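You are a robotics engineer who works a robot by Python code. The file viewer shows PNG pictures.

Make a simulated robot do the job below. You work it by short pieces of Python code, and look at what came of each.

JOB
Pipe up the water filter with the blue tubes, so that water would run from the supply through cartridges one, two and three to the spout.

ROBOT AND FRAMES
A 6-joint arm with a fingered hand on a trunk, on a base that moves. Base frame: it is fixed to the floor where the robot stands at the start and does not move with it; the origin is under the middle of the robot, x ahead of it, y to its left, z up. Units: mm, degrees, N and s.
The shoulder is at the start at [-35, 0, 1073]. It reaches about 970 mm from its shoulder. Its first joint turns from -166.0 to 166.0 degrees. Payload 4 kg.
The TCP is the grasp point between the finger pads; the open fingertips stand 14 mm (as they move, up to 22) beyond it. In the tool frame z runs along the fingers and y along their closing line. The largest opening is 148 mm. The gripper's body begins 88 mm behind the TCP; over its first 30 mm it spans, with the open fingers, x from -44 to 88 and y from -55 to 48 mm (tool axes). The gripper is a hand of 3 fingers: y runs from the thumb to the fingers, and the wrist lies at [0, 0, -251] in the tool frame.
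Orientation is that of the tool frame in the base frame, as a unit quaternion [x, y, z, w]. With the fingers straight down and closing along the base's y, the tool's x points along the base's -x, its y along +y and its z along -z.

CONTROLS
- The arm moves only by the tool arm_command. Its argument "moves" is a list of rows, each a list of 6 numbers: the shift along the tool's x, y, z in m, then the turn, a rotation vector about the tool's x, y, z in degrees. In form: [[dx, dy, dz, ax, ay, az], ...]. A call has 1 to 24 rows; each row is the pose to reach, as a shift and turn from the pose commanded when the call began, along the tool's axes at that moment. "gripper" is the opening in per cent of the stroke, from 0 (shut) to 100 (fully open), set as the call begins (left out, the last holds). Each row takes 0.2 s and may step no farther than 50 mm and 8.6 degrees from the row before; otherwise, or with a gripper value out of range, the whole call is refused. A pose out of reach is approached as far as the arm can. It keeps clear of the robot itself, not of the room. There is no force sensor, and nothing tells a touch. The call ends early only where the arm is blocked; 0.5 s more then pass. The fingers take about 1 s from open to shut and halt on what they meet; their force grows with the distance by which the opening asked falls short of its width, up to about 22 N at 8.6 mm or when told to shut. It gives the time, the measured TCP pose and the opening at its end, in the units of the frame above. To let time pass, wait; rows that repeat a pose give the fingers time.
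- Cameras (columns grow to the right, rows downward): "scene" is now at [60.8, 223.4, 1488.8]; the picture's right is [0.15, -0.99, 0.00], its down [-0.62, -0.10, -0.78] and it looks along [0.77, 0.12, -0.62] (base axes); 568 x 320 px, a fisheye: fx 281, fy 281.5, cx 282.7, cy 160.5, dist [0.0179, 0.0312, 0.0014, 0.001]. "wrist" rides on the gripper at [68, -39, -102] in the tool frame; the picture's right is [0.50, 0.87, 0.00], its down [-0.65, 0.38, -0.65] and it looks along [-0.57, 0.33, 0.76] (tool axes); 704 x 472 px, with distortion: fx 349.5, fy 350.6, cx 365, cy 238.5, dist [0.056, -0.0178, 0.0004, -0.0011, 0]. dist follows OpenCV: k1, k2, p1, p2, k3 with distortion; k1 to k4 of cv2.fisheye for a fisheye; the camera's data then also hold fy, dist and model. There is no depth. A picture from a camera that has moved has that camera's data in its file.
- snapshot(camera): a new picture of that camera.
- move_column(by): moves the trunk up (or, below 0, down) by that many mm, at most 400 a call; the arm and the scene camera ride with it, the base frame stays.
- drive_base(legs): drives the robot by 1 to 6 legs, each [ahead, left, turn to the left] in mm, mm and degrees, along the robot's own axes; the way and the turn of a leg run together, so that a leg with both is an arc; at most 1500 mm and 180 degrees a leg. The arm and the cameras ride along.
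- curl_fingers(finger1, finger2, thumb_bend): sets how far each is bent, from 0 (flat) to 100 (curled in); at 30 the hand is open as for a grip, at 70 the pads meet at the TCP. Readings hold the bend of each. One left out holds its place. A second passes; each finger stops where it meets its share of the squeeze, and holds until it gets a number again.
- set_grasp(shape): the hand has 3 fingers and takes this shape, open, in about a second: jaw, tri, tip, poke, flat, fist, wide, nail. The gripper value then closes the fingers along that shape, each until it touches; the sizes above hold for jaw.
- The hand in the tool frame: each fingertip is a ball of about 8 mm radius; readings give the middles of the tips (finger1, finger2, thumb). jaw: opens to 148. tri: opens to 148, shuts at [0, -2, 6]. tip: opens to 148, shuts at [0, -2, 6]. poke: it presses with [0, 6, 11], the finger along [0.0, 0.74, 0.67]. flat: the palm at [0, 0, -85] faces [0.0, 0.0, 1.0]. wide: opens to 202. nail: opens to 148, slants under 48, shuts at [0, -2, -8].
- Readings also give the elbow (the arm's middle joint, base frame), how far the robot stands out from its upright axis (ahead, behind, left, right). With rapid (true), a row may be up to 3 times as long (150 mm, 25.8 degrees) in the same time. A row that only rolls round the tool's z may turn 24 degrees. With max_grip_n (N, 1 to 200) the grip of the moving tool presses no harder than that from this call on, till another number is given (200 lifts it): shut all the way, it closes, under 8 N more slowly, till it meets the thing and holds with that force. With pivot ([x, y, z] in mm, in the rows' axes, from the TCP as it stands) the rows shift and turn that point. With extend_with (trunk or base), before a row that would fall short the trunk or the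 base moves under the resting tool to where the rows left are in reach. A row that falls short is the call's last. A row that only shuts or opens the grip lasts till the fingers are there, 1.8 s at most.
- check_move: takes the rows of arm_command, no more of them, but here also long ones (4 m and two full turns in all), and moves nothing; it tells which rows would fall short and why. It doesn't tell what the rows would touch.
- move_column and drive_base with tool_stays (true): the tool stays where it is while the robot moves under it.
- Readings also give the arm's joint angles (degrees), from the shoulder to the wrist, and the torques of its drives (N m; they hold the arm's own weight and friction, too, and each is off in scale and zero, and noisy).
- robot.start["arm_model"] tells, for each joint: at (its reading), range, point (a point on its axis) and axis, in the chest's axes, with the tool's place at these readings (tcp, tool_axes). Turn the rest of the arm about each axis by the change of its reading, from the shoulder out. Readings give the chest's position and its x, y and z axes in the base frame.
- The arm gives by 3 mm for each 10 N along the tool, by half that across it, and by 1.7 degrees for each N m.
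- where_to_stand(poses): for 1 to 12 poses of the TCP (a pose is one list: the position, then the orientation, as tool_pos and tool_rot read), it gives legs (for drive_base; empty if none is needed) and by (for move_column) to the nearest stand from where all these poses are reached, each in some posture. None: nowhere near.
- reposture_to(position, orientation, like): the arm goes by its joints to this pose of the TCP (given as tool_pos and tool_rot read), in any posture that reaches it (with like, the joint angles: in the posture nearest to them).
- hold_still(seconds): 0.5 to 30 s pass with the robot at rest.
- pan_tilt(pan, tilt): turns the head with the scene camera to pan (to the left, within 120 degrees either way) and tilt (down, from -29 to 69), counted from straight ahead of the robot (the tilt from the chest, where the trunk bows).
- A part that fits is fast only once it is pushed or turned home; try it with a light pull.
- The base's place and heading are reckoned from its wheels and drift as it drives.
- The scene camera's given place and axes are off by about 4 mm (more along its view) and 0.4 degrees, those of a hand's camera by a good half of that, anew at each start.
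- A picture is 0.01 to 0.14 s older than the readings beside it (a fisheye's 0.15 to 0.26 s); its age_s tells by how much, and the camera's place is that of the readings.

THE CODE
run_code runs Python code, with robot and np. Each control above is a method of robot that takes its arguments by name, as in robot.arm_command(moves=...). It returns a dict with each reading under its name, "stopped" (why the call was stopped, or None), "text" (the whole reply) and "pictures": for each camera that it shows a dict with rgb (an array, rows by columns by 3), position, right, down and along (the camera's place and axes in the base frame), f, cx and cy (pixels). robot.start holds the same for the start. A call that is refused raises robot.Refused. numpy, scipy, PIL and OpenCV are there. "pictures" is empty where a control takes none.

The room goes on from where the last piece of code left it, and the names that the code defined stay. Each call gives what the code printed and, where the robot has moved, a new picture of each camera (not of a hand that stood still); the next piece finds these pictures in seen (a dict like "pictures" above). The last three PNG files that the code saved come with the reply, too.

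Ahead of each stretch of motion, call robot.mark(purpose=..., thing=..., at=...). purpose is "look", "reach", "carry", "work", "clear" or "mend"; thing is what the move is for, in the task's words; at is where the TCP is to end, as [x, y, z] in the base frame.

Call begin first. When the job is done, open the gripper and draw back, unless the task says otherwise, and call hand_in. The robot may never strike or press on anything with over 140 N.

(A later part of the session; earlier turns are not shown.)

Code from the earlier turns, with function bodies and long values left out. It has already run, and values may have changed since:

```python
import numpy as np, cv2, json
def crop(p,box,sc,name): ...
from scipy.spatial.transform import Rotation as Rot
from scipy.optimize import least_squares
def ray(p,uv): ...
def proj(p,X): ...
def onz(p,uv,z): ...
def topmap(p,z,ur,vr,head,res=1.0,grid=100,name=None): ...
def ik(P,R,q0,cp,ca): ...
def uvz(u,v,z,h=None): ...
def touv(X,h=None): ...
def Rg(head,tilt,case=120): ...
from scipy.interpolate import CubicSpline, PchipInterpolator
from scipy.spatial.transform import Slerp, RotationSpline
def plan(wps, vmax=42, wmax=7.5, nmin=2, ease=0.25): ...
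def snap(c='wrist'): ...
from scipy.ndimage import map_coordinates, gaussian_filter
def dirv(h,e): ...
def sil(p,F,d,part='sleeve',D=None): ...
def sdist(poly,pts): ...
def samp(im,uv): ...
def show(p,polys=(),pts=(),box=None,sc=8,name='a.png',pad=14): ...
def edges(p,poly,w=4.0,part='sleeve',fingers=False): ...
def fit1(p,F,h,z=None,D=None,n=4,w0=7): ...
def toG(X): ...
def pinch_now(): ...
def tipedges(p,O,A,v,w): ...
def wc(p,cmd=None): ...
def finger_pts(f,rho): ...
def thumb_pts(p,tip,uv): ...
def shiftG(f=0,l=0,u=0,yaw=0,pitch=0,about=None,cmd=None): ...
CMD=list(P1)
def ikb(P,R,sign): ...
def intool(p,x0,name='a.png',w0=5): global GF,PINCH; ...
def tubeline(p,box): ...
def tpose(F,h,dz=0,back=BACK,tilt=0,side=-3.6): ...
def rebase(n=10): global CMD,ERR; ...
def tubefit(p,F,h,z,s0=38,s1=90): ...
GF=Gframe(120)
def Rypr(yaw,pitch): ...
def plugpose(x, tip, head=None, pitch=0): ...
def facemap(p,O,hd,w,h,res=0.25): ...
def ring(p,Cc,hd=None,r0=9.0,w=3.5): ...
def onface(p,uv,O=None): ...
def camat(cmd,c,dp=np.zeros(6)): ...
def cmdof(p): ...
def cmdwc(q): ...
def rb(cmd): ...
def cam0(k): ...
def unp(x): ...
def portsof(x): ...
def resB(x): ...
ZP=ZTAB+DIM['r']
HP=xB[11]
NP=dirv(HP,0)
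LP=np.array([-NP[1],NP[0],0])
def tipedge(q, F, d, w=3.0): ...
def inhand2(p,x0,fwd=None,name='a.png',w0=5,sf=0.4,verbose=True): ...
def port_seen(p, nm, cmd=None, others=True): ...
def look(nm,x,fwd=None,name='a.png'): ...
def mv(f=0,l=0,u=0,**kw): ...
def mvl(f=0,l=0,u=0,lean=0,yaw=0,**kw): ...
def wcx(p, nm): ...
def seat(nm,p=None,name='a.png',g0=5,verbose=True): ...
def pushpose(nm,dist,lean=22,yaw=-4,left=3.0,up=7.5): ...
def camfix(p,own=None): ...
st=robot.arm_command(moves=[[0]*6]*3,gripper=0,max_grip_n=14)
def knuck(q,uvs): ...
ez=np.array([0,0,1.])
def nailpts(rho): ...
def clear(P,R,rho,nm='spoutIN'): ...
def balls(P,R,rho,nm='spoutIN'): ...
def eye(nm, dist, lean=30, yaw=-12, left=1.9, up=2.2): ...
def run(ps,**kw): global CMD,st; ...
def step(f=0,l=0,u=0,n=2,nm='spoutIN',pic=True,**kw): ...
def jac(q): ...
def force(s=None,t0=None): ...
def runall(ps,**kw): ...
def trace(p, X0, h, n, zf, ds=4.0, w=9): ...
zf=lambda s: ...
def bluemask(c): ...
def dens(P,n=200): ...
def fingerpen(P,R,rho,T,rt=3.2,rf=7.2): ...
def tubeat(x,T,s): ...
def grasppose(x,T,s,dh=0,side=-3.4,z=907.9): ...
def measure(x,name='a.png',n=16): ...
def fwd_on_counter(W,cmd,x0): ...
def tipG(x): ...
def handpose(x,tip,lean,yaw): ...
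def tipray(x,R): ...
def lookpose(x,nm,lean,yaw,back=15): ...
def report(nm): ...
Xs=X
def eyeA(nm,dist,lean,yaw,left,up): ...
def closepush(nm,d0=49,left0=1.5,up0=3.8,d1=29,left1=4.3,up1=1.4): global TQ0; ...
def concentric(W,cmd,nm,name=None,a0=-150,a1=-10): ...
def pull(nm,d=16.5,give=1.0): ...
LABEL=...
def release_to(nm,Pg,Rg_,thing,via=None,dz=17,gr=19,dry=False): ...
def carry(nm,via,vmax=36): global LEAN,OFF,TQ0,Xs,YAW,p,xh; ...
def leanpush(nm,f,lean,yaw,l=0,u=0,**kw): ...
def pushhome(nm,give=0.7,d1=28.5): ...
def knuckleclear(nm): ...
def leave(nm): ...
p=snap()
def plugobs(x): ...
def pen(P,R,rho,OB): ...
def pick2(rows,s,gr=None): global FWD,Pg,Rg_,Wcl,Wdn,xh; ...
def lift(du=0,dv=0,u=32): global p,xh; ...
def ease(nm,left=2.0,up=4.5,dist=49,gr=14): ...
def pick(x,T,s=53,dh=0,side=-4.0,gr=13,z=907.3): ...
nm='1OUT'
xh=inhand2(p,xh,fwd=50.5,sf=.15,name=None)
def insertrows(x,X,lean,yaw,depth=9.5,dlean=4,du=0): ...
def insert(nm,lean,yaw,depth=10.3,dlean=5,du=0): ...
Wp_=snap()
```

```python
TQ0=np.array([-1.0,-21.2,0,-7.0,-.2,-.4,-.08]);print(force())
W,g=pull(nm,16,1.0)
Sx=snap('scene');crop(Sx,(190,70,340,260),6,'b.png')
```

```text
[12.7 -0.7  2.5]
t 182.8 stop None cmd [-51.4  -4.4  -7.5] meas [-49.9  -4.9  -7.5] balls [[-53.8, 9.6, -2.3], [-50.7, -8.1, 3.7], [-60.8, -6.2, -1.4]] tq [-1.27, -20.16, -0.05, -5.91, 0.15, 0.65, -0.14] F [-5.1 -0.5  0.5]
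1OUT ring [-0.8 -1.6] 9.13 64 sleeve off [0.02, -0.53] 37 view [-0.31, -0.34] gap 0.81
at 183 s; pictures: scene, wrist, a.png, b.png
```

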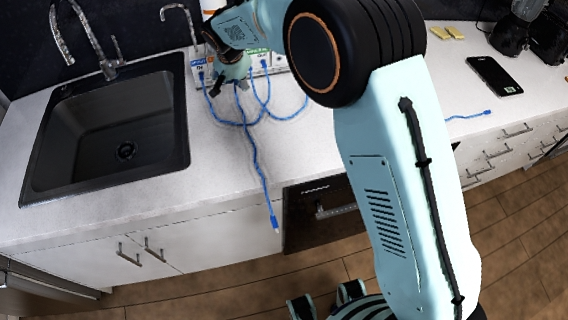

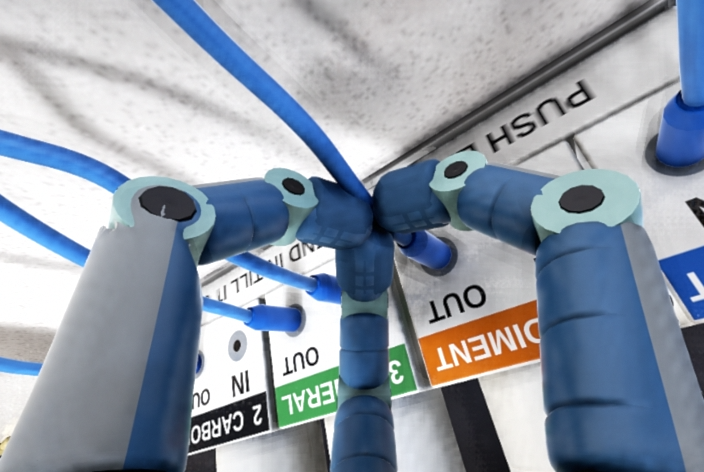

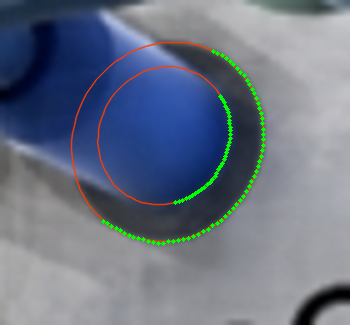

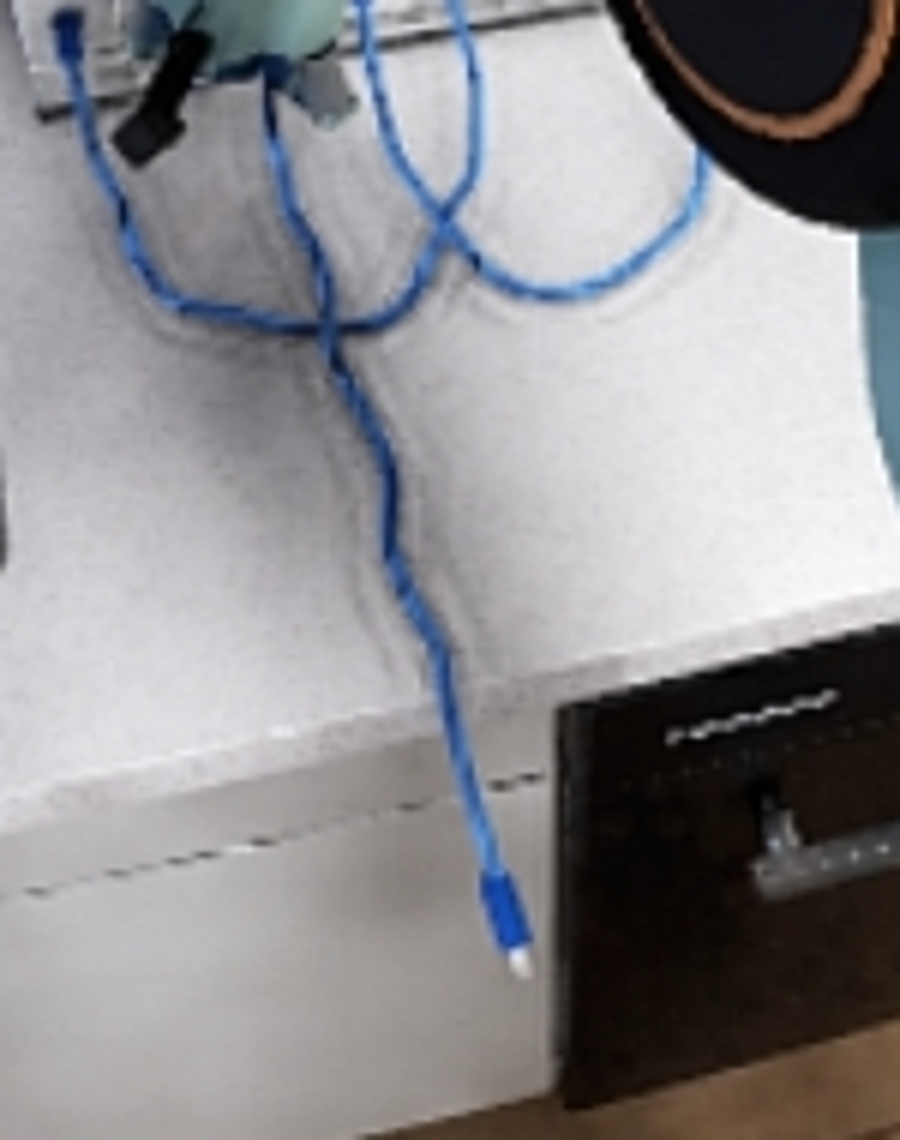

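```python
px=lambda X,Y:np.array([(X+.5)/6-.5+190,(Y+.5)/6-.5+70])
for nm_,uv in (('edge',px(441,690)),('rear',px(497,872)),('front',px(517,950))):
    print(nm_,[touv(onz(Sx,uv,z)).round(0).tolist() for z in (925,913,895,875,855)])
print(touv(Sx['position']),touv(np.array(st['chest position'])))
cp_,ca_=np.array(st['chest position']),st['chest axes']
for P,h,t in ((uvz(490,485,960),-160,0),(uvz(480,483,895),-160,0),(uvz(480,483,895),-160,-20),(uvz(480,483,895),-150,-20),(uvz(480,483,885),-160,-30)):
    R=Rg(h,t,120);q,e=ik(P,R,[-20,0,0,120,0,40,150],cp_,ca_);print(h,t,q.round(0),round(e,1),(R@GF[:,0]).round(2))
```

```text
edge [[519.0, 498.0, 925.0], [525.0, 498.0, 913.0], [535.0, 496.0, 895.0], [545.0, 495.0, 875.0], [556.0, 494.0, 855.0]]
rear [[445.0, 497.0, 925.0], [449.0, 496.0, 913.0], [457.0, 495.0, 895.0], [465.0, 493.0, 875.0], [473.0, 492.0, 855.0]]
front [[415.0, 497.0, 925.0], [420.0, 497.0, 913.0], [426.0, 495.0, 895.0], [433.0, 494.0, 875.0], [440.0, 493.0, 855.0]]
[ 229.5  535.  1463.3] [ 120.9  344.  1078.7]
-160 0 [-25.   1.   0. 127.  -6.  44. 171.] 0.0 [-0.9 -0.3  0. ]
-160 0 [-24.   8.   0. 132.  -7.  32. 172.] 2.3 [-0.9 -0.3  0. ]
-160 -20 [-21.   1.   0. 146. -11.   6. 172.] 37.0 [-0.9 -0.3 -0.3]
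-150 -20 [-22.   1.   0. 146. -19.   6. 172.] 18.9 [-0.8 -0.5 -0.3]
-160 -30 [-33.   6.   0. 147.  72. -18. 100.] 29.2 [-0.8 -0.3 -0.5]
at 183 s; pictures: none, as the robot has not moved
```

```python
def roll_path(S,nm,endwps,vmax=42,wroll=17):
    # leave the port (un-leaning), then travel with pure roll
    lv=[eyeA(nm,66,17,-2,7,-3),eyeA(nm,95,0,-2,13,-36)]
    a=plan([S]+lv,vmax=30,wmax=7.6)
    return a,lv
S=(CMD[0]-1*LP,CMD[1])
lv=[eyeA(nm,67,17,-3,7,-3),eyeA(nm,98,0,-4,12,-37)]
H1=(uvz(487,489,948),Rg(-157,0,120))
wps=[S]+lv+[(uvz(680,482,990),Rg(-55,0,120)),(uvz(540,487,972),Rg(-130,0,120)),H1]
def plan2(wps,vmax=42,wmax=7.6,wroll=15):
    # like plan, but rows that only roll may turn faster
    Ps=np.array([w[0] for w in wps]);Rs=Rot.from_matrix([w[1] for w in wps]);d=[];pure=[]
    for i in range(len(wps)-1):
        rv=np.degrees((Rs[i].inv()*Rs[i+1]).as_rotvec());pu=np.hypot(*rv[:2])<1e-3;pure.append(pu)
        d.append(max(np.linalg.norm(Ps[i+1]-Ps[i])/vmax,np.linalg.norm(rv)/(wroll if pu else wmax),1e-3))
    t=np.r_[0,np.cumsum(d)];fp=PchipInterpolator(t,touv(Ps));fr=Slerp(t,Rs);tt=np.linspace(0,t[-1],800);PP=np.array([uvz(*p) for p in fp(tt)]);RR_=fr(tt)
    lim=np.full(799,float(wroll))
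    for i,pu in enumerate(pure):
        if not pu: lim[(tt[:-1]>t[i]-1.1)&(tt[:-1]<t[i+1]+.6)]=wmax
    c=np.r_[0,np.cumsum(np.maximum(np.linalg.norm(np.diff(PP,axis=0),axis=1)/vmax,np.degrees((RR_[:-1].inv()*RR_[1:]).magnitude())/lim)+1e-9)];L=c[-1]
    n=int(np.ceil(L+2));w=np.ones(n);w[[0,-1]]=.35;w[[1,-2]]=.75;ts=np.clip(np.interp(np.cumsum(w)/w.sum()*L,c,tt),0,t[-1]);ts[-1]=t[-1]
    return [(uvz(*p),R) for p,R in zip(fp(ts),fr(ts).as_matrix())]
def steps(ps):
    q=[tuple(CMD)]+ps;return [(round(float(np.linalg.norm(b[0]-a[0]))),np.degrees(Rot.from_matrix(a[1].T@b[1]).as_rotvec()).round(1).tolist()) for a,b in zip(q,q[1:])]
ps=[S]+plan2(wps);print(steps(ps));print([float(clear(*w,23,nm)) for w in ps[:7]])
robot.mark(purpose='clear',thing='tube end at '+LABEL[nm],at=list(map(float,lv[1][0])))
robot.mark(purpose='reach',thing='free end of the third blue tube',at=list(map(float,uvz(482,488,895))))
try: runall(ps,gripper=19,max_grip_n=4)
except robot.Refused as e:
    print('refused',e);runall([S]+plan(wps,vmax=42,wmax=7.9),gripper=19,max_grip_n=4)
V1=snap();CV1=list(CMD)
```

```text
[(1, [0.0, 0.0, 0.0]), (3, [1.7, 1.5, -1.0]), (7, [3.7, 3.2, -2.2]), (13, [5.7, 3.8, -1.1]), (24, [6.3, 3.5, 0.4]), (17, [5.2, 2.8, 1.6]), (10, [0.0, 0.0, 7.2]), (22, [0.0, 0.0, 13.6]), (26, [0.0, 0.0, 14.2]), (27, [0.0, 0.0, 14.2]), (27, [0.0, 0.0, 14.2]), (26, [0.0, 0.0, 14.2]), (26, [0.0, 0.0, 14.2]), (27, [0.0, 0.0, 14.2]), (27, [0.0, 0.0, 14.2]), (28, [0.0, 0.0, 14.2]), (29, [0.0, 0.0, 14.2]), (24, [0.0, 0.0, 10.6]), (11, [0.0, 0.0, 5.0])]
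[15.4, 16.2, 16.1, 19.5, 37.7, 51.6, 64.7]
n 19 qmin [-25.6   2.4   0.   53.8 -23.   36.7 -11.2   0. ] qmax [-13.5  39.9   0.  127.5  -2.3  76.8 169.5   0. ] end [-25.6   2.4   0.  127.5  -6.3  41.5 169.5   0. ]
refused row 8 steps farther than a row can; nothing moved
n 28 qmin [-25.6   2.4   0.   55.7 -23.   36.7 -11.5   0. ] qmax [-13.6  38.9   0.  127.5  -2.4  75.9 169.5   0. ] end [-25.6   2.4   0.  127.5  -6.3  41.5 169.5   0. ]
t 190.9 stopped None uvz [487.4 488.9 948.6] q [-25.3, 2.4, 0.0, 127.0, -5.9, 42.2, 169.1] 
  bend [67.0, 68.0, 56.0] tips [[18.1, 10.7, -8.3], [-18.7, 11.4, -7.6], [0.3, -22.3, -8.2]] tq [-0.48, -10.92, -0.07, -5.98, 0.05, 0.11, -0.12]
at 191 s; pictures: scene, wrist
```

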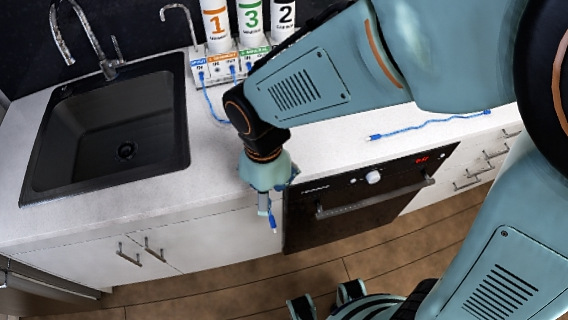

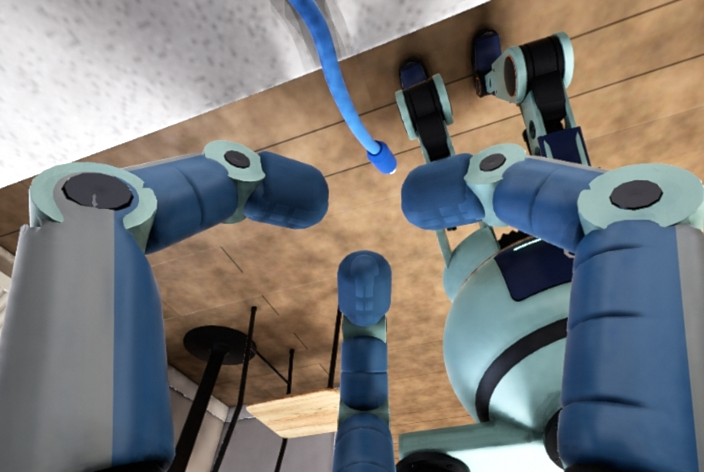

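```python
cv1=wc(V1,CV1);print('cam',touv(cv1['position']))
Sc=dict(Sx,position=Sx['position']+uvz(7,-10,0))
crop(V1,(280,0,430,190),5,'a.png')
def tri2(c1,u1,c2,u2):
    d1,d2=ray(c1,u1),ray(c2,u2);t=np.linalg.lstsq(np.c_[d1,-d2],c2['position']-c1['position'],rcond=None)[0];a,b=c1['position']+t[0]*d1,c2['position']+t[1]*d2;return a,np.linalg.norm(a-b)
Fr,e1=tri2(cv1,(385.5,163),Sc,px(517,950));Re,e2=tri2(cv1,(376,150),Sc,px(497,872));print(touv(Fr),e1,touv(Re),e2,np.linalg.norm(Fr-Re))
d=Fr-Re;d/=np.linalg.norm(d);x=np.r_[Fr,np.degrees(np.arctan2(d[1],d[0])),np.degrees(np.arcsin(d[2]))];print(x[3:])
def fitfree(cams,x,w0=5,prior=None):
    x=np.array(x,float)
    for it in range(6):
        E=[edges(c,sil(c,x[:3],dirv(*x[3:])),w0 if it<3 else 2.2) for c in cams]
        o=least_squares(lambda x:np.concatenate([sdist(sil(c,x[:3],dirv(*x[3:])),e) for c,e in zip(cams,E)]+([prior(x)] if prior else [])),x,loss='soft_l1',f_scale=.3);x=o.x
    print('front',touv(x[:3]).round(1),'head,pitch',x[3:].round(1),[len(e) for e in E],np.std(o.fun).round(2));return x,E
xf,E=fitfree([cv1],x)
show(cv1,[sil(cv1,xf[:3],dirv(*xf[3:])),sil(cv1,xf[:3],dirv(*xf[3:]),'tip')],[E[0]],pad=20,sc=10,name='b.png');
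print(proj(Sc,xf[:3]),px(517,950),proj(Sc,xf[:3]-30.3*dirv(*xf[3:])),px(497,872))
```

```text
cam [ 556.   464.3 1044.7]
[450.1 488.2 848.8] 6.184512548353021 [472.9 487.5 874.4] 4.5104749111966695 34.33932251309982
[-168.7  -48.4]
front [450.2 487.6 850.2] head,pitch [-164.4  -42.3] [83] 0.12
[273.3 227.8] [275.8 227.9] [270.  215.9] [272.4 214.9]
at 191 s; pictures: a.png, b.png
```

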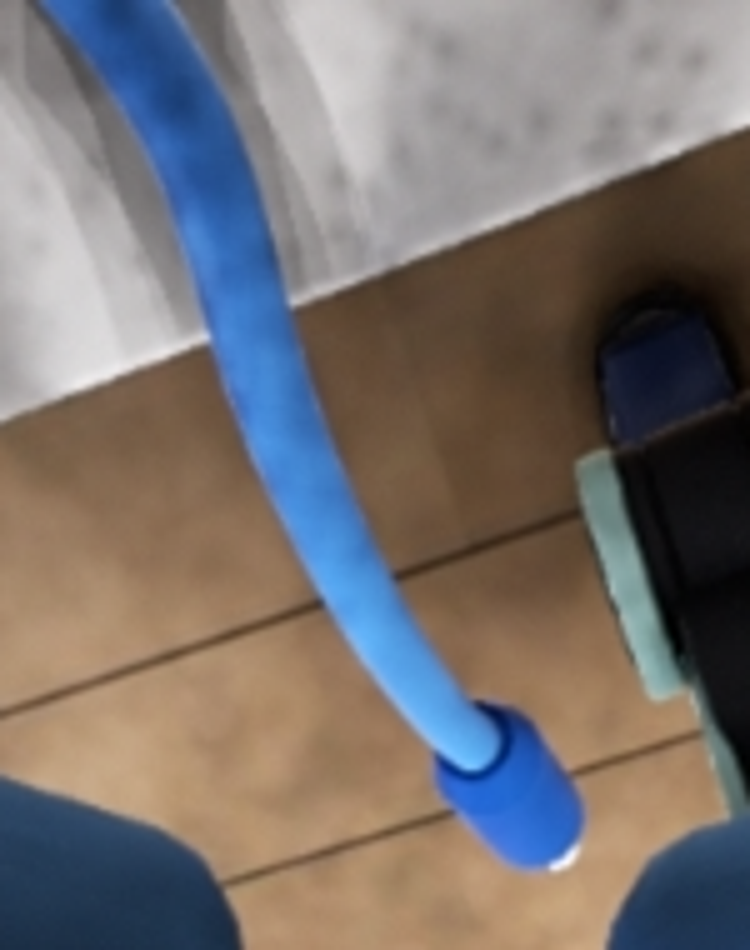

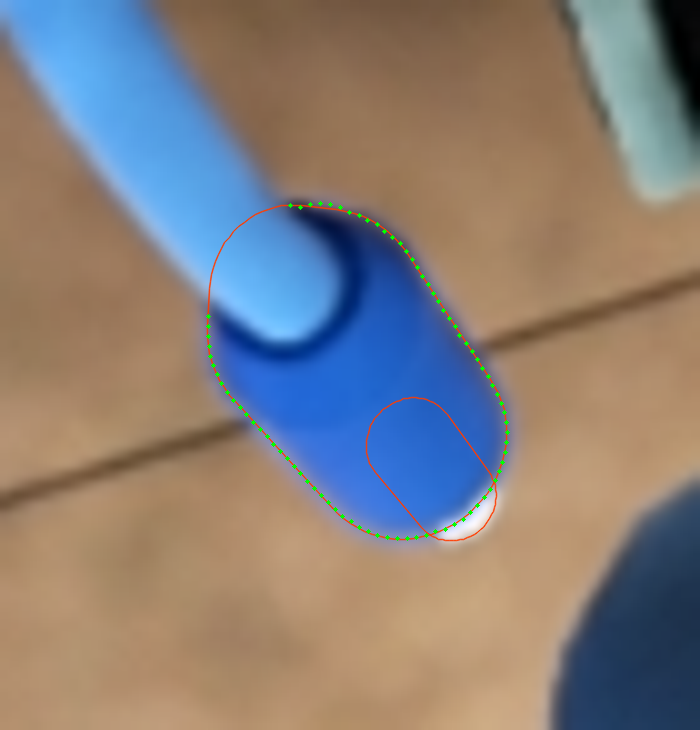

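```python
def widthtrace(c,rows,x0):
    im=c['rgb'].astype(float);sig=im[...,2]-im[...,0];L=[];Rr=[];x=x0
    for y in rows:
        xs=np.arange(x-22,x+22,.1);s_=map_coordinates(sig,[np.full_like(xs,y),xs],order=1);m=s_>35;k=np.nonzero(m)[0];seg=np.split(k,np.nonzero(np.diff(k)>1)[0]+1);k=max(seg,key=len)
        g=np.gradient(gaussian_filter(s_,4));a=k[0]-12+np.argmax(g[k[0]-12:k[0]+22]);b=k[-1]-22+np.argmin(g[k[-1]-22:k[-1]+12]);L.append((xs[a],y));Rr.append((xs[b],y));x=(xs[a]+xs[b])/2
    dl,dr=ray(c,L),ray(c,Rr);out=[]
    for i in range(2,len(rows)-2):
        m=dl[i]+dr[i];m/=np.linalg.norm(m);nl=np.cross(dl[i-2],dl[i+2]);nr=np.cross(dr[i-2],dr[i+2]);nl/=np.linalg.norm(nl);nr/=np.linalg.norm(nr)
        out.append(c['position']+m*6.4/(abs(m@nl)+abs(m@nr)))
    return np.array(out)
TW=widthtrace(cv1,np.arange(1,138,3),302);print(touv(TW).round(1)[::2])
print(touv(onz(cv1,(330,64),910.1)),touv(onz(cv1,(200,113),910.1)))
```

```text
[[543.9 489.2 905.1]
 [541.8 488.9 903.3]
 [539.8 488.6 902.8]
 [538.  488.3 903.5]
 [535.7 488.6 900.7]
 [533.6 488.7 900. ]
 [531.9 488.5 901.7]
 [529.2 489.5 897.5]
 [527.5 489.4 899.1]
 [525.1 489.9 897.6]
 [523.4 489.8 899.5]
 [521.  490.2 898.5]
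 [518.6 490.4 898.1]
 [516.  490.6 897.2]
 [513.1 490.8 895.7]
 [510.2 491.  894.6]
 [506.5 491.4 891.3]
 [503.6 491.3 890.8]
 [498.  492.3 883.2]
 [494.9 491.8 883.5]
 [489.7 492.  878.7]]
[526.7 487.6 910.1] [527.2 541.5 910.1]
at 191 s; pictures: none, as the robot has not moved
```

```python
Pg,Rg_=uvz(549,491.6,909.7),Rg(-156,0,120)
robot.mark(purpose='mend',thing='overhanging end of the third blue tube back onto the counter',at=list(map(float,Pg)))
runall(plan([tuple(CMD),(uvz(538,491,935),Rg_),(Pg,Rg_)],vmax=22),gripper=18)
p=snap();crop(p,(230,70,500,340),4,'a.png')
c_=wc(p);T=trace(c_,uvz(515,487,913),13+5,22,lambda s:min(909+s*.3,923));print(np.c_[touv(T[:,:3]),T[:,3:]].round(1))
```

```text
n 6 qmin [-25.    3.2   0.  118.2  -6.1  39.4 164.4   0. ] qmax [-21.8  13.5   0.  126.1  -5.5  42.8 168.7   0. ] end [-21.8  13.5   0.  118.2  -5.7  39.4 164.4   0. ]
t 192.5 stopped None uvz [548.8 491.1 910.3] q [-21.8, 13.4, 0.0, 118.1, -5.5, 39.9, 164.4] 
  bend [68.0, 68.0, 57.0] tips [[18.4, 11.2, -8.3], [-17.9, 10.9, -8.4], [-0.2, -20.8, -8.1]] tq [-1.49, -14.93, -0.11, -5.29, -0.1, -0.06, -0.07]
[[535.2 486.1 915.   20.    6.8]
 [539.2 486.1 916.2  24.    7.2]
 [543.1 486.9 917.4  28.    8. ]
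 [547.  488.2 918.6  32.    8.2]
 [550.8 489.4 919.8  36.    7.6]
 [554.7 490.3 921.   40.    7.2]
 [558.7 490.9 922.2  44.    6.8]
 [562.7 491.6 923.   48.    6.8]
 [566.6 492.3 923.   52.    7.2]
 [582.7 493.2 923.   68.    7.6]
 [586.8 492.3 923.   72.    7.6]
 [590.9 491.  923.   76.    7.6]
 [594.9 489.7 923.   80.    7.4]
 [598.8 488.3 923.   84.    7.2]
 [602.5 486.9 923.   88.    7. ]]
at 192 s; pictures: scene, wrist, a.png
```

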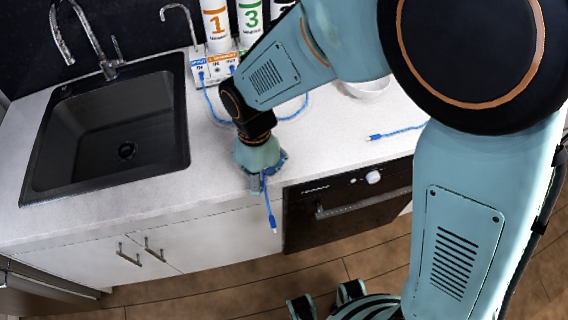

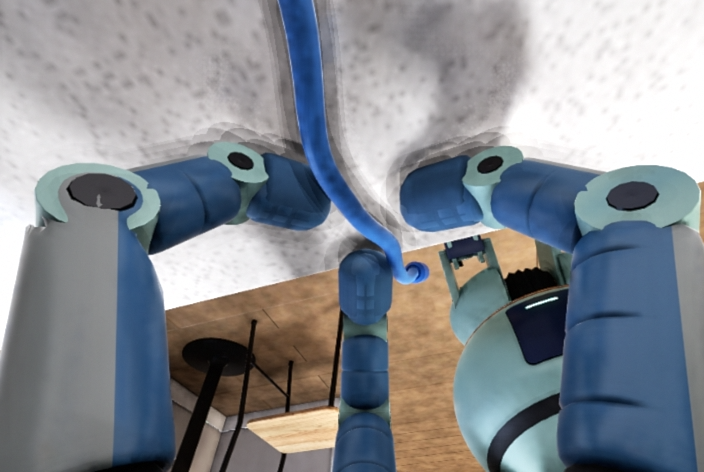

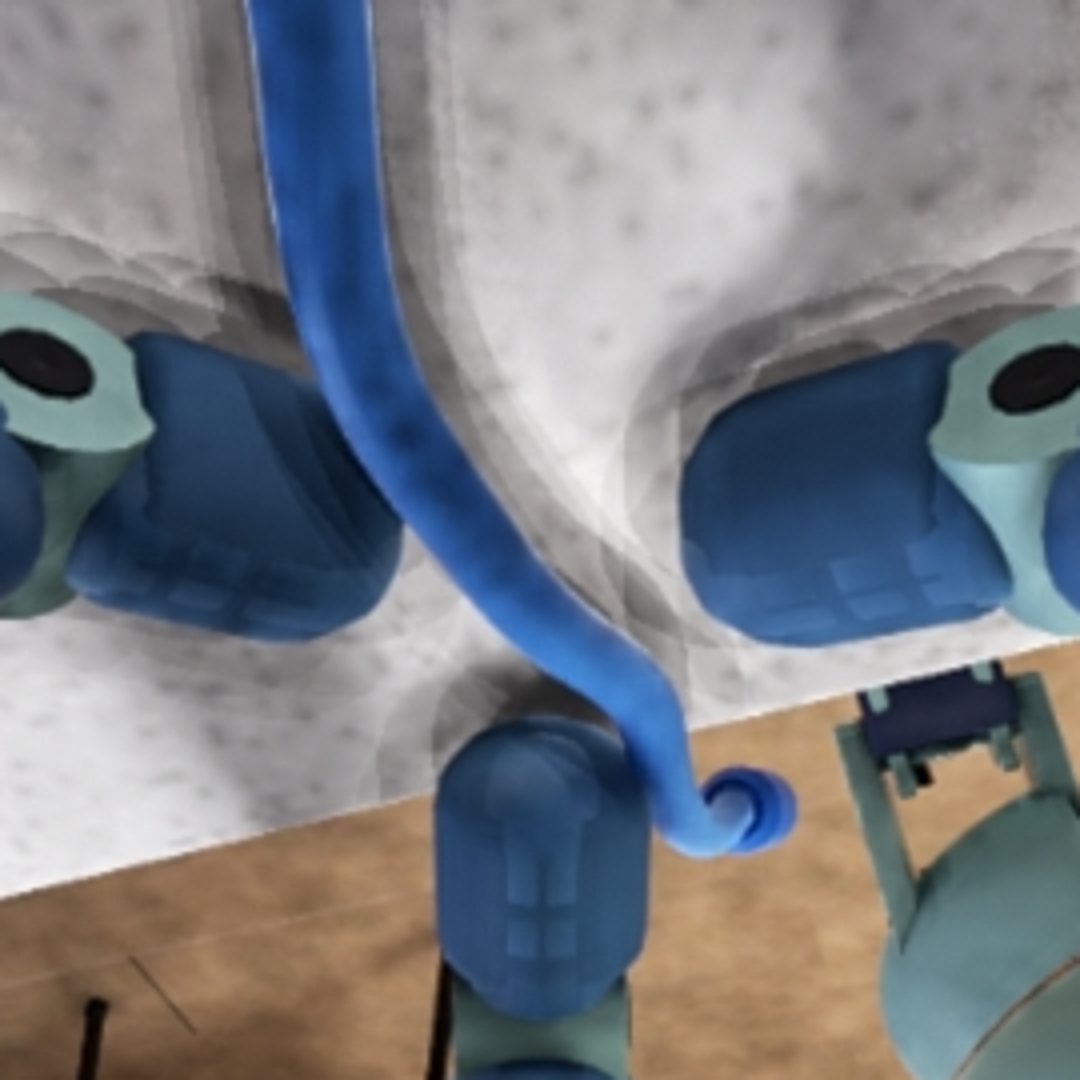

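```python
def centre_px(c,rows,x0,thr=22):
    im=c['rgb'].astype(float);out=[];x=x0
    for y in rows:
        xs=np.arange(x-24,x+24,.1);cc=samp(c['rgb'],np.c_[xs,np.full_like(xs,y)]);s_=cc[:,2]-cc[:,0];m=(s_>thr)&(cc[:,2]>1.12*cc[:,1]);k=np.nonzero(m)[0];seg=np.split(k,np.nonzero(np.diff(k)>1)[0]+1);k=max(seg,key=len)
        out.append((xs[k[0]],xs[k[-1]],y));x=(xs[k[0]]+xs[k[-1]])/2
    return np.array(out)
def width3d(c,o,dia=6.4):
    dl,dr=ray(c,o[:,[0,2]]),ray(c,o[:,[1,2]]);out=[]
    for i in range(2,len(o)-2):
        m=dl[i]+dr[i];m/=np.linalg.norm(m);nl=np.cross(dl[i-2],dl[i+2]);nr=np.cross(dr[i-2],dr[i+2]);nl/=np.linalg.norm(nl);nr/=np.linalg.norm(nr)
        out.append(c['position']+m*dia/(abs(m@nl)+abs(m@nr)))
    return np.array(out)
o1=centre_px(cv1,np.arange(1,138,3),302);print(touv(width3d(cv1,o1)).round(1)[::3])
o2=centre_px(c_,np.arange(2,162,4),297);print(touv(width3d(c_,o2)).round(1)[::3])
# cross the hand-picked centre points of this picture with the curve in the first
cur=np.c_[(o1[:,0]+o1[:,1])/2,o1[:,2]];cur=dens(cur,400)
for uv in [(316,160),(329,183),(345,203),(361,218),(378,231),(391,244),(396,262),(401,278)]:
    d=ray(c_,uv);X=c_['position']+np.arange(70,190,.5)[:,None]*d;u=proj(cv1,X);e=np.linalg.norm(u[:,None]-cur[None],axis=2).min(1);k=e.argmin();print(uv,touv(X[k]).round(1),e[k].round(2),touv(X[e<1])[[0,-1],2].round(1) if (e<1).any() else None)
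print(touv(CMD[0]+np.array(st['fingertips'])@CMD[1].T).round(1))
```

```text
[[545.  487.1 916.9]
 [542.3 486.4 917.2]
 [539.7 486.  917.2]
 [536.8 486.2 915.2]
 [534.5 486.  917.1]
 [531.6 486.6 915.2]
 [528.2 487.4 912.1]
 [524.2 488.5 907.5]
 [520.4 489.1 905.2]
 [516.4 489.6 902.9]
 [512.1 489.9 900.6]
 [507.  490.3 896.9]
 [501.6 490.4 893.5]
 [494.7 490.9 887.2]]
[[611.6 483.4 929.4]
 [609.9 483.6 930.3]
 [608.  484.  930.6]
 [606.2 484.3 931.3]
 [604.4 484.9 931.6]
 [602.2 485.7 931. ]
 [599.9 486.6 930.4]
 [597.8 487.3 930.7]
 [595.5 488.2 930.8]
 [593.2 488.9 931.1]
 [590.5 489.8 930.9]
 [588.  490.3 931.5]]
(316, 160) [542.2 520.5 841.5] 38.53 None
(329, 183) [544.1 509.9 872.1] 33.56 None
(345, 203) [545.4 500.9 893.3] 24.3 None
(361, 218) [546.3 493.8 906.9] 13.07 None
(378, 231) [546.5 487.7 916.8] 0.22 [917.2 916. ]
(391, 244) [494.4 494.9 865.6] 1.49 None
(396, 262) [499.9 492.  885.5] 0.08 [924.3 880.2]
(401, 278) [506.9 489.1 902.9] 0.05 [934.3 898.9]
[[552.6 470.4 918. ]
 [529.  498.  918.1]
 [564.6 505.4 917.8]]
at 192 s; pictures: none, as the robot has not moved
```

```python
run([tuple(CMD)]*4,gripper=0,max_grip_n=4);print(toG(st['fingertips']).round(1).tolist())
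runall(plan([tuple(CMD),(uvz(551,490,950),Rg(-155,0,120)),(uvz(558,478,992),Rg(-148,0,120))],vmax=24))
print(toG(st['fingertips']).round(1).tolist())
p=snap();c_=wc(p)
```

```text
[[-1.0, 11.3, 8.0], [8.2, -5.4, 7.5], [-8.2, -4.6, 8.0]]
n 6 qmin [-21.9   5.9   0.  112.7  -5.5  40.5 153.    0. ] qmax [-20.2  12.7   0.  117.9  -4.2  52.3 164.1   0. ] end [-20.2   5.9   0.  112.7  -4.2  52.3 153.    0. ]
t 196.0 stopped None uvz [558.  477.1 992.7] q [-20.1, 6.1, 0.0, 112.3, -4.0, 52.9, 152.8] 
  bend [73.0, 74.0, 63.0] tips [[9.9, 6.2, -7.9], [-9.7, 3.0, -7.8], [0.6, -8.1, -7.7]] tq [-0.87, -12.99, -0.18, -6.97, -0.08, -0.01, -0.06]
[[0.4, 11.7, 7.9], [7.4, -6.9, 7.8], [-7.3, -3.5, 7.7]]
at 196 s; pictures: scene, wrist
```

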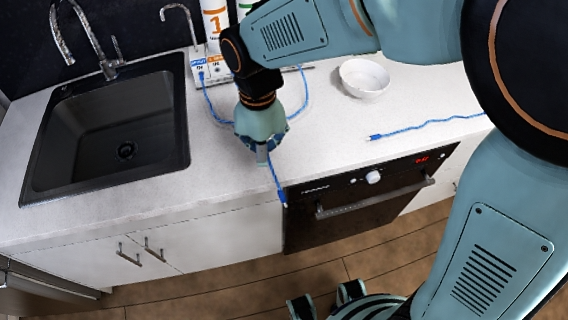

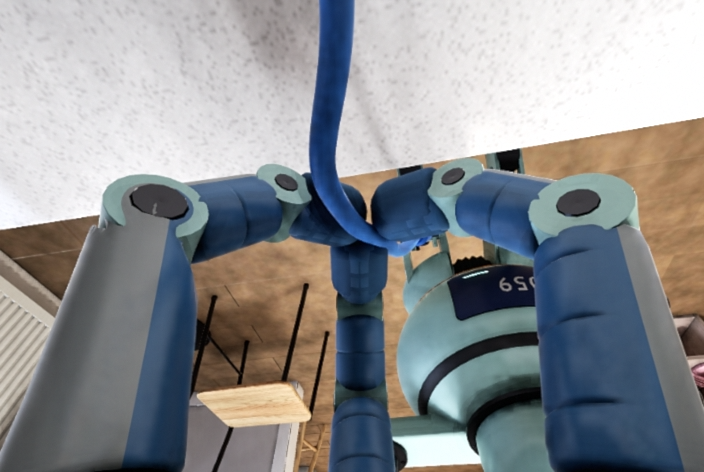

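```python
Rf=Rg(-82,0,120)
wps=[(uvz(582,415,1001),Rg(-120,0,120)),(uvz(622,318,996),Rg(-85,0,120)),(uvz(626,322,965),Rf),(uvz(630,345,928),Rf),(uvz(631,354,911),Rf)]
runall(plan([tuple(CMD)]+wps,vmax=26,wmax=7.5))
p=snap();Wh=p;Ch=list(CMD);ch=wc(p);topmap(ch,ZP,(540,720),(160,400),13,0.25,20,'a.png');
```

```text
n 15 qmin [-19.5   5.5   0.  103.9  -4.1  44.3  62.7   0. ] qmax [  2.8  19.1   0.  112.5   0.6  55.7 149.8   0. ] end [ -1.8  19.1   0.  106.9  -0.5  44.3  66.6   0. ]
t 200.3 stopped None uvz [631.4 352.9 912.7] q [-1.8, 19.1, 0.0, 106.6, -1.0, 44.9, 67.2] 
  bend [73.0, 74.0, 63.0] tips [[10.2, 5.8, -7.2], [-8.5, 3.0, -6.8], [0.6, -8.1, -7.7]] tq [-0.07, -16.17, 0.02, -6.33, 0.11, -0.05, -0.13]
at 200 s; pictures: scene, wrist, a.png
```

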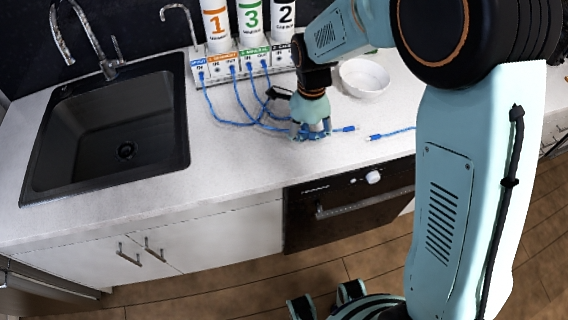

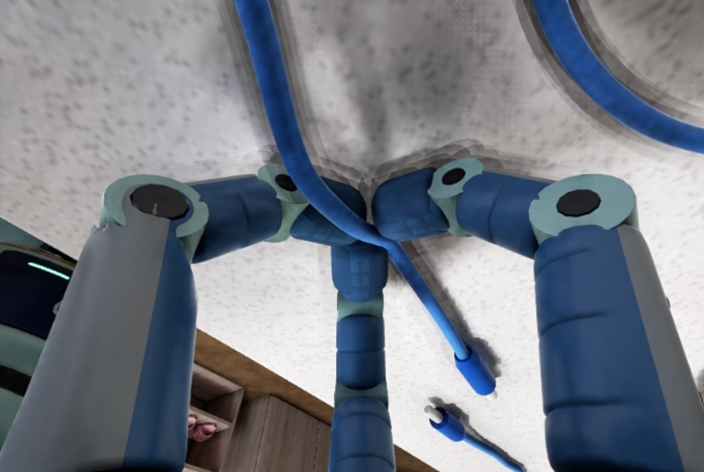

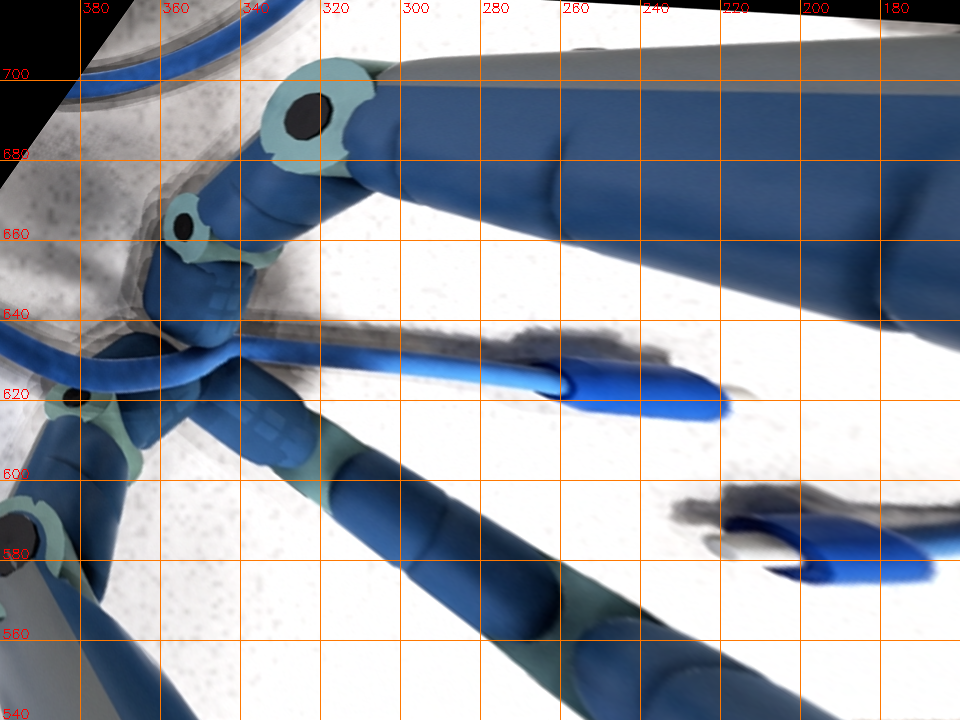

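```python
xCr,e_,sd=fit1(ch,uvz(621,229,ZP),-83,z=ZP,w0=6);print(touv(xCr[:3]),xCr[3],len(e_),sd)
TCr=trace(ch,xCr[:3]-31*dirv(xCr[3],0),xCr[3]+180,14,zf);print(np.c_[touv(TCr[:,:3]),TCr[:,3:]].round(1)[::2])
Pg,Rg_=grasppose(xCr,TCr,52,0,-4.2,911)
robot.mark(purpose='reach',thing='free end of the third blue tube',at=list(map(float,Pg)))
runall([(CMD[0]+uvz(-.5,-1,0),CMD[1])]+plan([(CMD[0]+uvz(-.5,-1,0),CMD[1]),(Pg,Rg_)],vmax=20),gripper=16)
x2,T2,c2=measure(xCr)
```

```text
[621.9 230.5 916.3] -81.4142538850158 113 0.32260446091594014
[[625.8 265.3 915.9   4.    8.2]
 [626.1 273.3 915.2  12.    6.4]
 [626.8 281.3 914.6  20.    6.4]
 [627.6 289.3 914.   28.    6.4]
 [628.2 297.2 913.6  36.    6.2]
 [628.9 305.2 913.3  44.    6.4]
 [629.8 313.2 913.3  52.    6. ]]
n 7 qmin [ -1.7  18.6   0.  107.   -0.4  43.9  56.3   0. ] qmax [  7.2  19.    0.  107.8   1.7  44.3  66.4   0. ] end [  7.2  18.6   0.  107.8   1.7  43.9  56.3   0. ]
t 202.2 stopped None uvz [622.5 282.2 913.1] q [7.2, 18.7, 0.0, 107.4, 1.2, 44.5, 56.7] 
  bend [69.0, 69.0, 57.0] tips [[17.3, 9.9, -7.4], [-17.2, 10.2, -7.8], [0.4, -19.7, -8.4]] tq [-0.18, -16.93, -0.12, -5.64, -0.1, 0.0, -0.07]
plug [619.1 232.4 916.3] -88.1 11 0.34 traced [4.0, 8.0, 12.0, 16.0, 36.0, 40.0, 44.0, 48.0, 52.0, 56.0, 60.0, 64.0] [9.4, 7.0, 7.0, 6.2, 5.8, 6.0, 6.0, 6.0, 6.0, 6.0, 6.0, 6.0]
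at 202 s; pictures: scene, wrist, a.png
```

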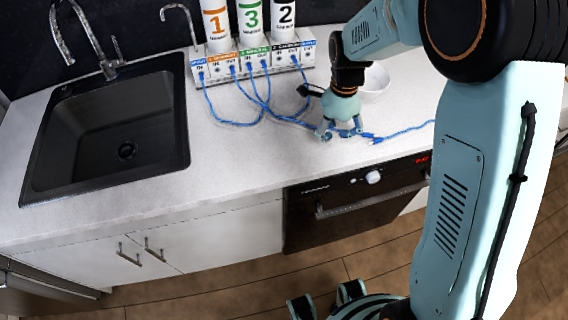

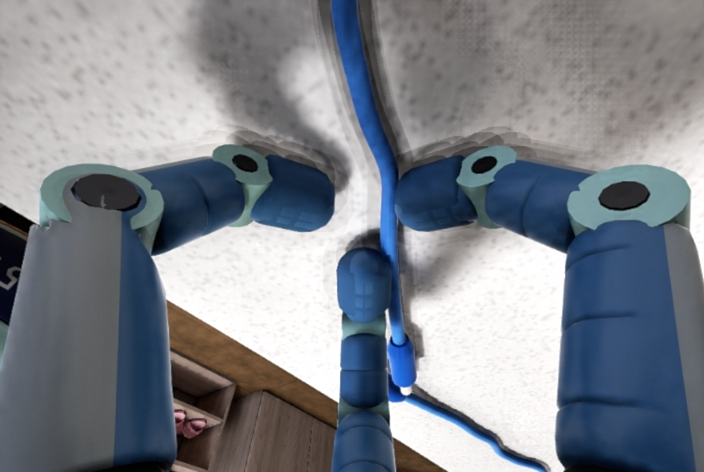

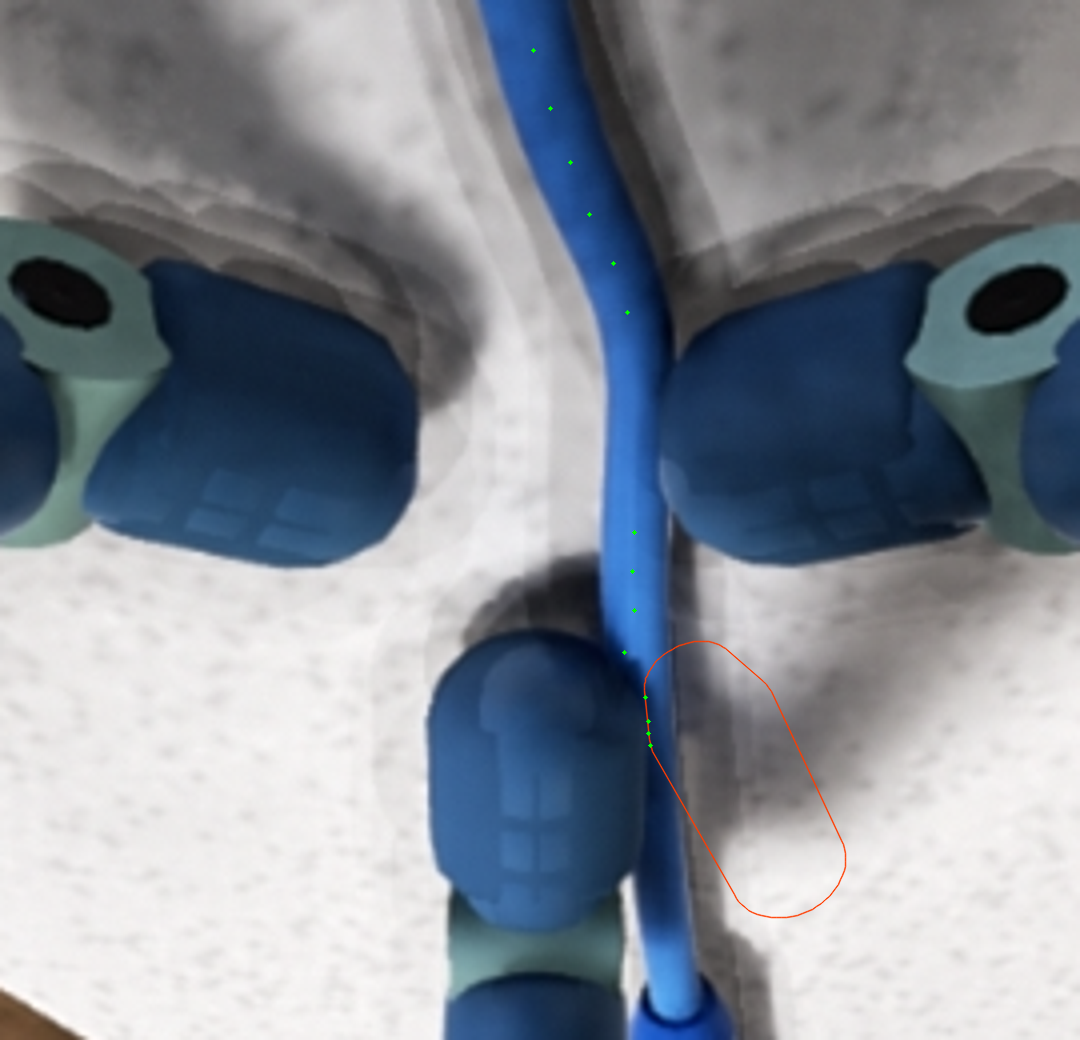

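```python
p=snap();Wh=p;Ch=list(CMD);ch=wc(p);topmap(ch,ZP,(540,680),(150,340),13,0.2,20,'a.png');crop(p,(350,310,470,430),8,'b.png')
F0=onz(ch,(403,381),ZP);print(touv(F0))
xCr,e_,sd=fit1(ch,F0,-100,z=ZP,w0=6);print(touv(xCr[:3]),xCr[3],len(e_),sd)
TCr=trace(ch,xCr[:3]-31*dirv(xCr[3],0),xCr[3]+180,24,zf);print(np.c_[touv(TCr[:,:3]),TCr[:,3:]].round(1))
print(touv(CMD[0]+np.array(st['fingertips'])@CMD[1].T).round(1))
```

```text
[579.3 184.8 916.3]
[582.5 190.  916.3] -104.68845828860024 102 0.48898856459182016
[[598.3 221.2 915.9   4.    6.8]
 [600.1 224.8 915.5   8.    6. ]
 [601.9 228.4 915.2  12.    6. ]
 [603.6 232.  914.9  16.    5.8]
 [605.7 235.4 914.6  20.    5.6]
 [622.6 267.2 913.3  56.    6.6]
 [624.5 270.7 913.3  60.    6.8]
 [626.6 274.2 913.3  64.    6.6]
 [628.9 277.4 913.3  68.    6.4]
 [639.3 294.5 913.3  88.    5.4]
 [640.6 298.5 913.3  92.    5.8]
 [641.4 302.6 913.3  96.    6. ]]
[[642.5 281.  918.4]
 [611.4 266.2 918.8]
 [614.8 300.7 919.4]]
at 202 s; pictures: a.png, b.png
```

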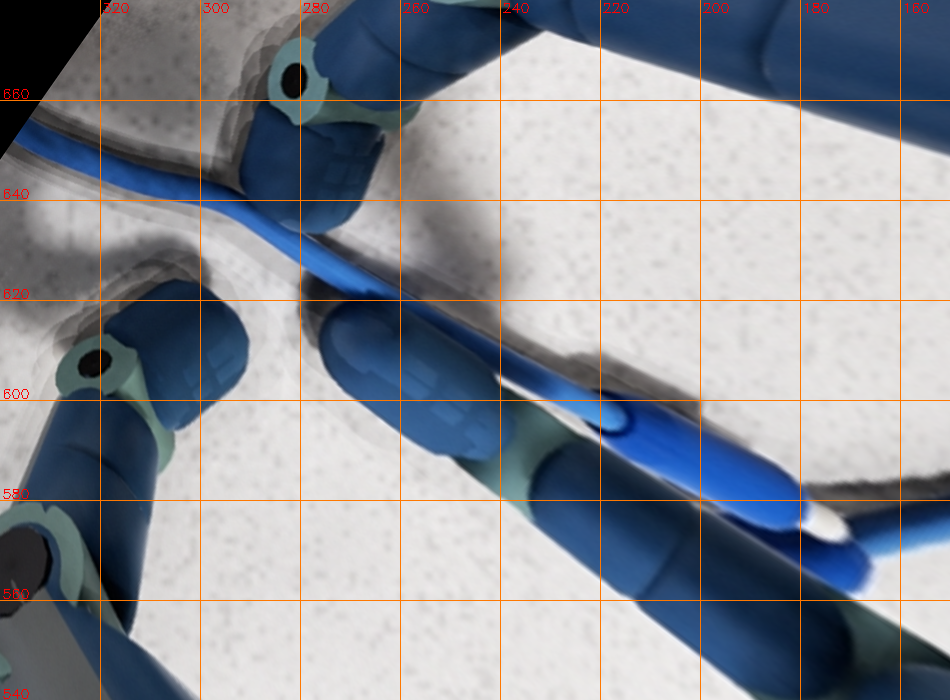

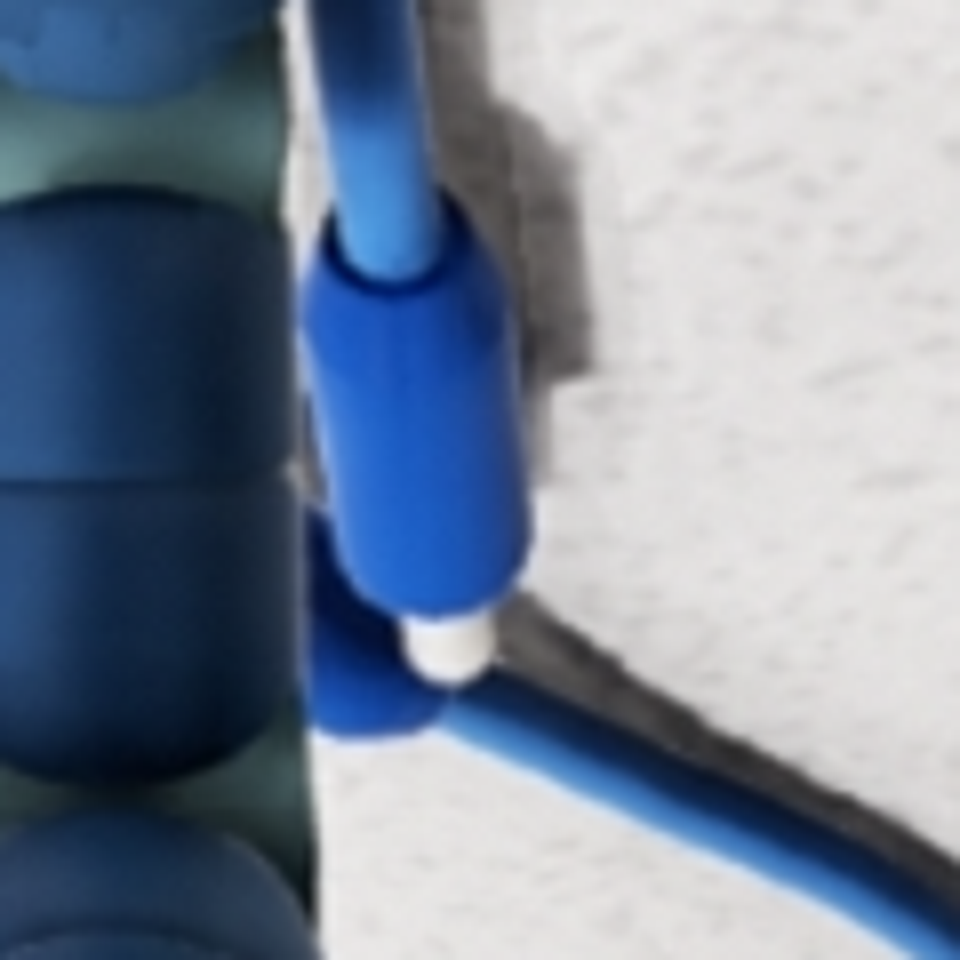

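```python
Pg,Rg_=grasppose(xCr,TCr,52,9,-4.2,909.5);print(touv(Pg),tubeat(xCr,TCr,52)[1])
Pm,Rm=grasppose(xCr,TCr,80,13,-4.0,911)
runall(plan([tuple(CMD),(Pm,Rm),(Pg,Rg_)],vmax=15),gripper=15)
x2,T2,c2=measure(xCr)
print(toG(CMD[1].T@(x2[:3]-CMD[0])))
```

```text
[602.4 238.3 909.5] -105.05630454083935
n 6 qmin [  7.7  17.6   0.  108.    1.9  42.6  57.7   0. ] qmax [ 13.2  18.6   0.  110.4   3.2  43.9  63.3   0. ] end [ 13.2  17.6   0.  110.4   3.2  42.6  63.2   0. ]
t 203.9 stopped None uvz [601.3 237.1 910.9] q [13.3, 17.3, 0.0, 110.6, 3.2, 42.7, 63.0] 
  bend [69.0, 69.0, 58.0] tips [[17.3, 9.9, -7.4], [-17.2, 10.2, -7.8], [-0.4, -18.2, -7.6]] tq [0.67, -16.31, -0.11, -6.02, -0.01, 0.12, -0.14]
plug [586.9 188.  916.3] -100.4 166 0.52 traced [4.0, 8.0, 12.0, 16.0, 20.0, 24.0, 28.0, 32.0, 36.0, 40.0, 44.0, 48.0, 52.0, 56.0, 60.0, 64.0] [8.2, 8.4, 6.6, 6.6, 6.2, 6.0, 6.2, 6.4, 6.4, 6.4, 6.4, 6.4, 6.4, 6.4, 6.2, 6.4]
[52.6  1.8  6.8]
at 204 s; pictures: scene, wrist, a.png
```

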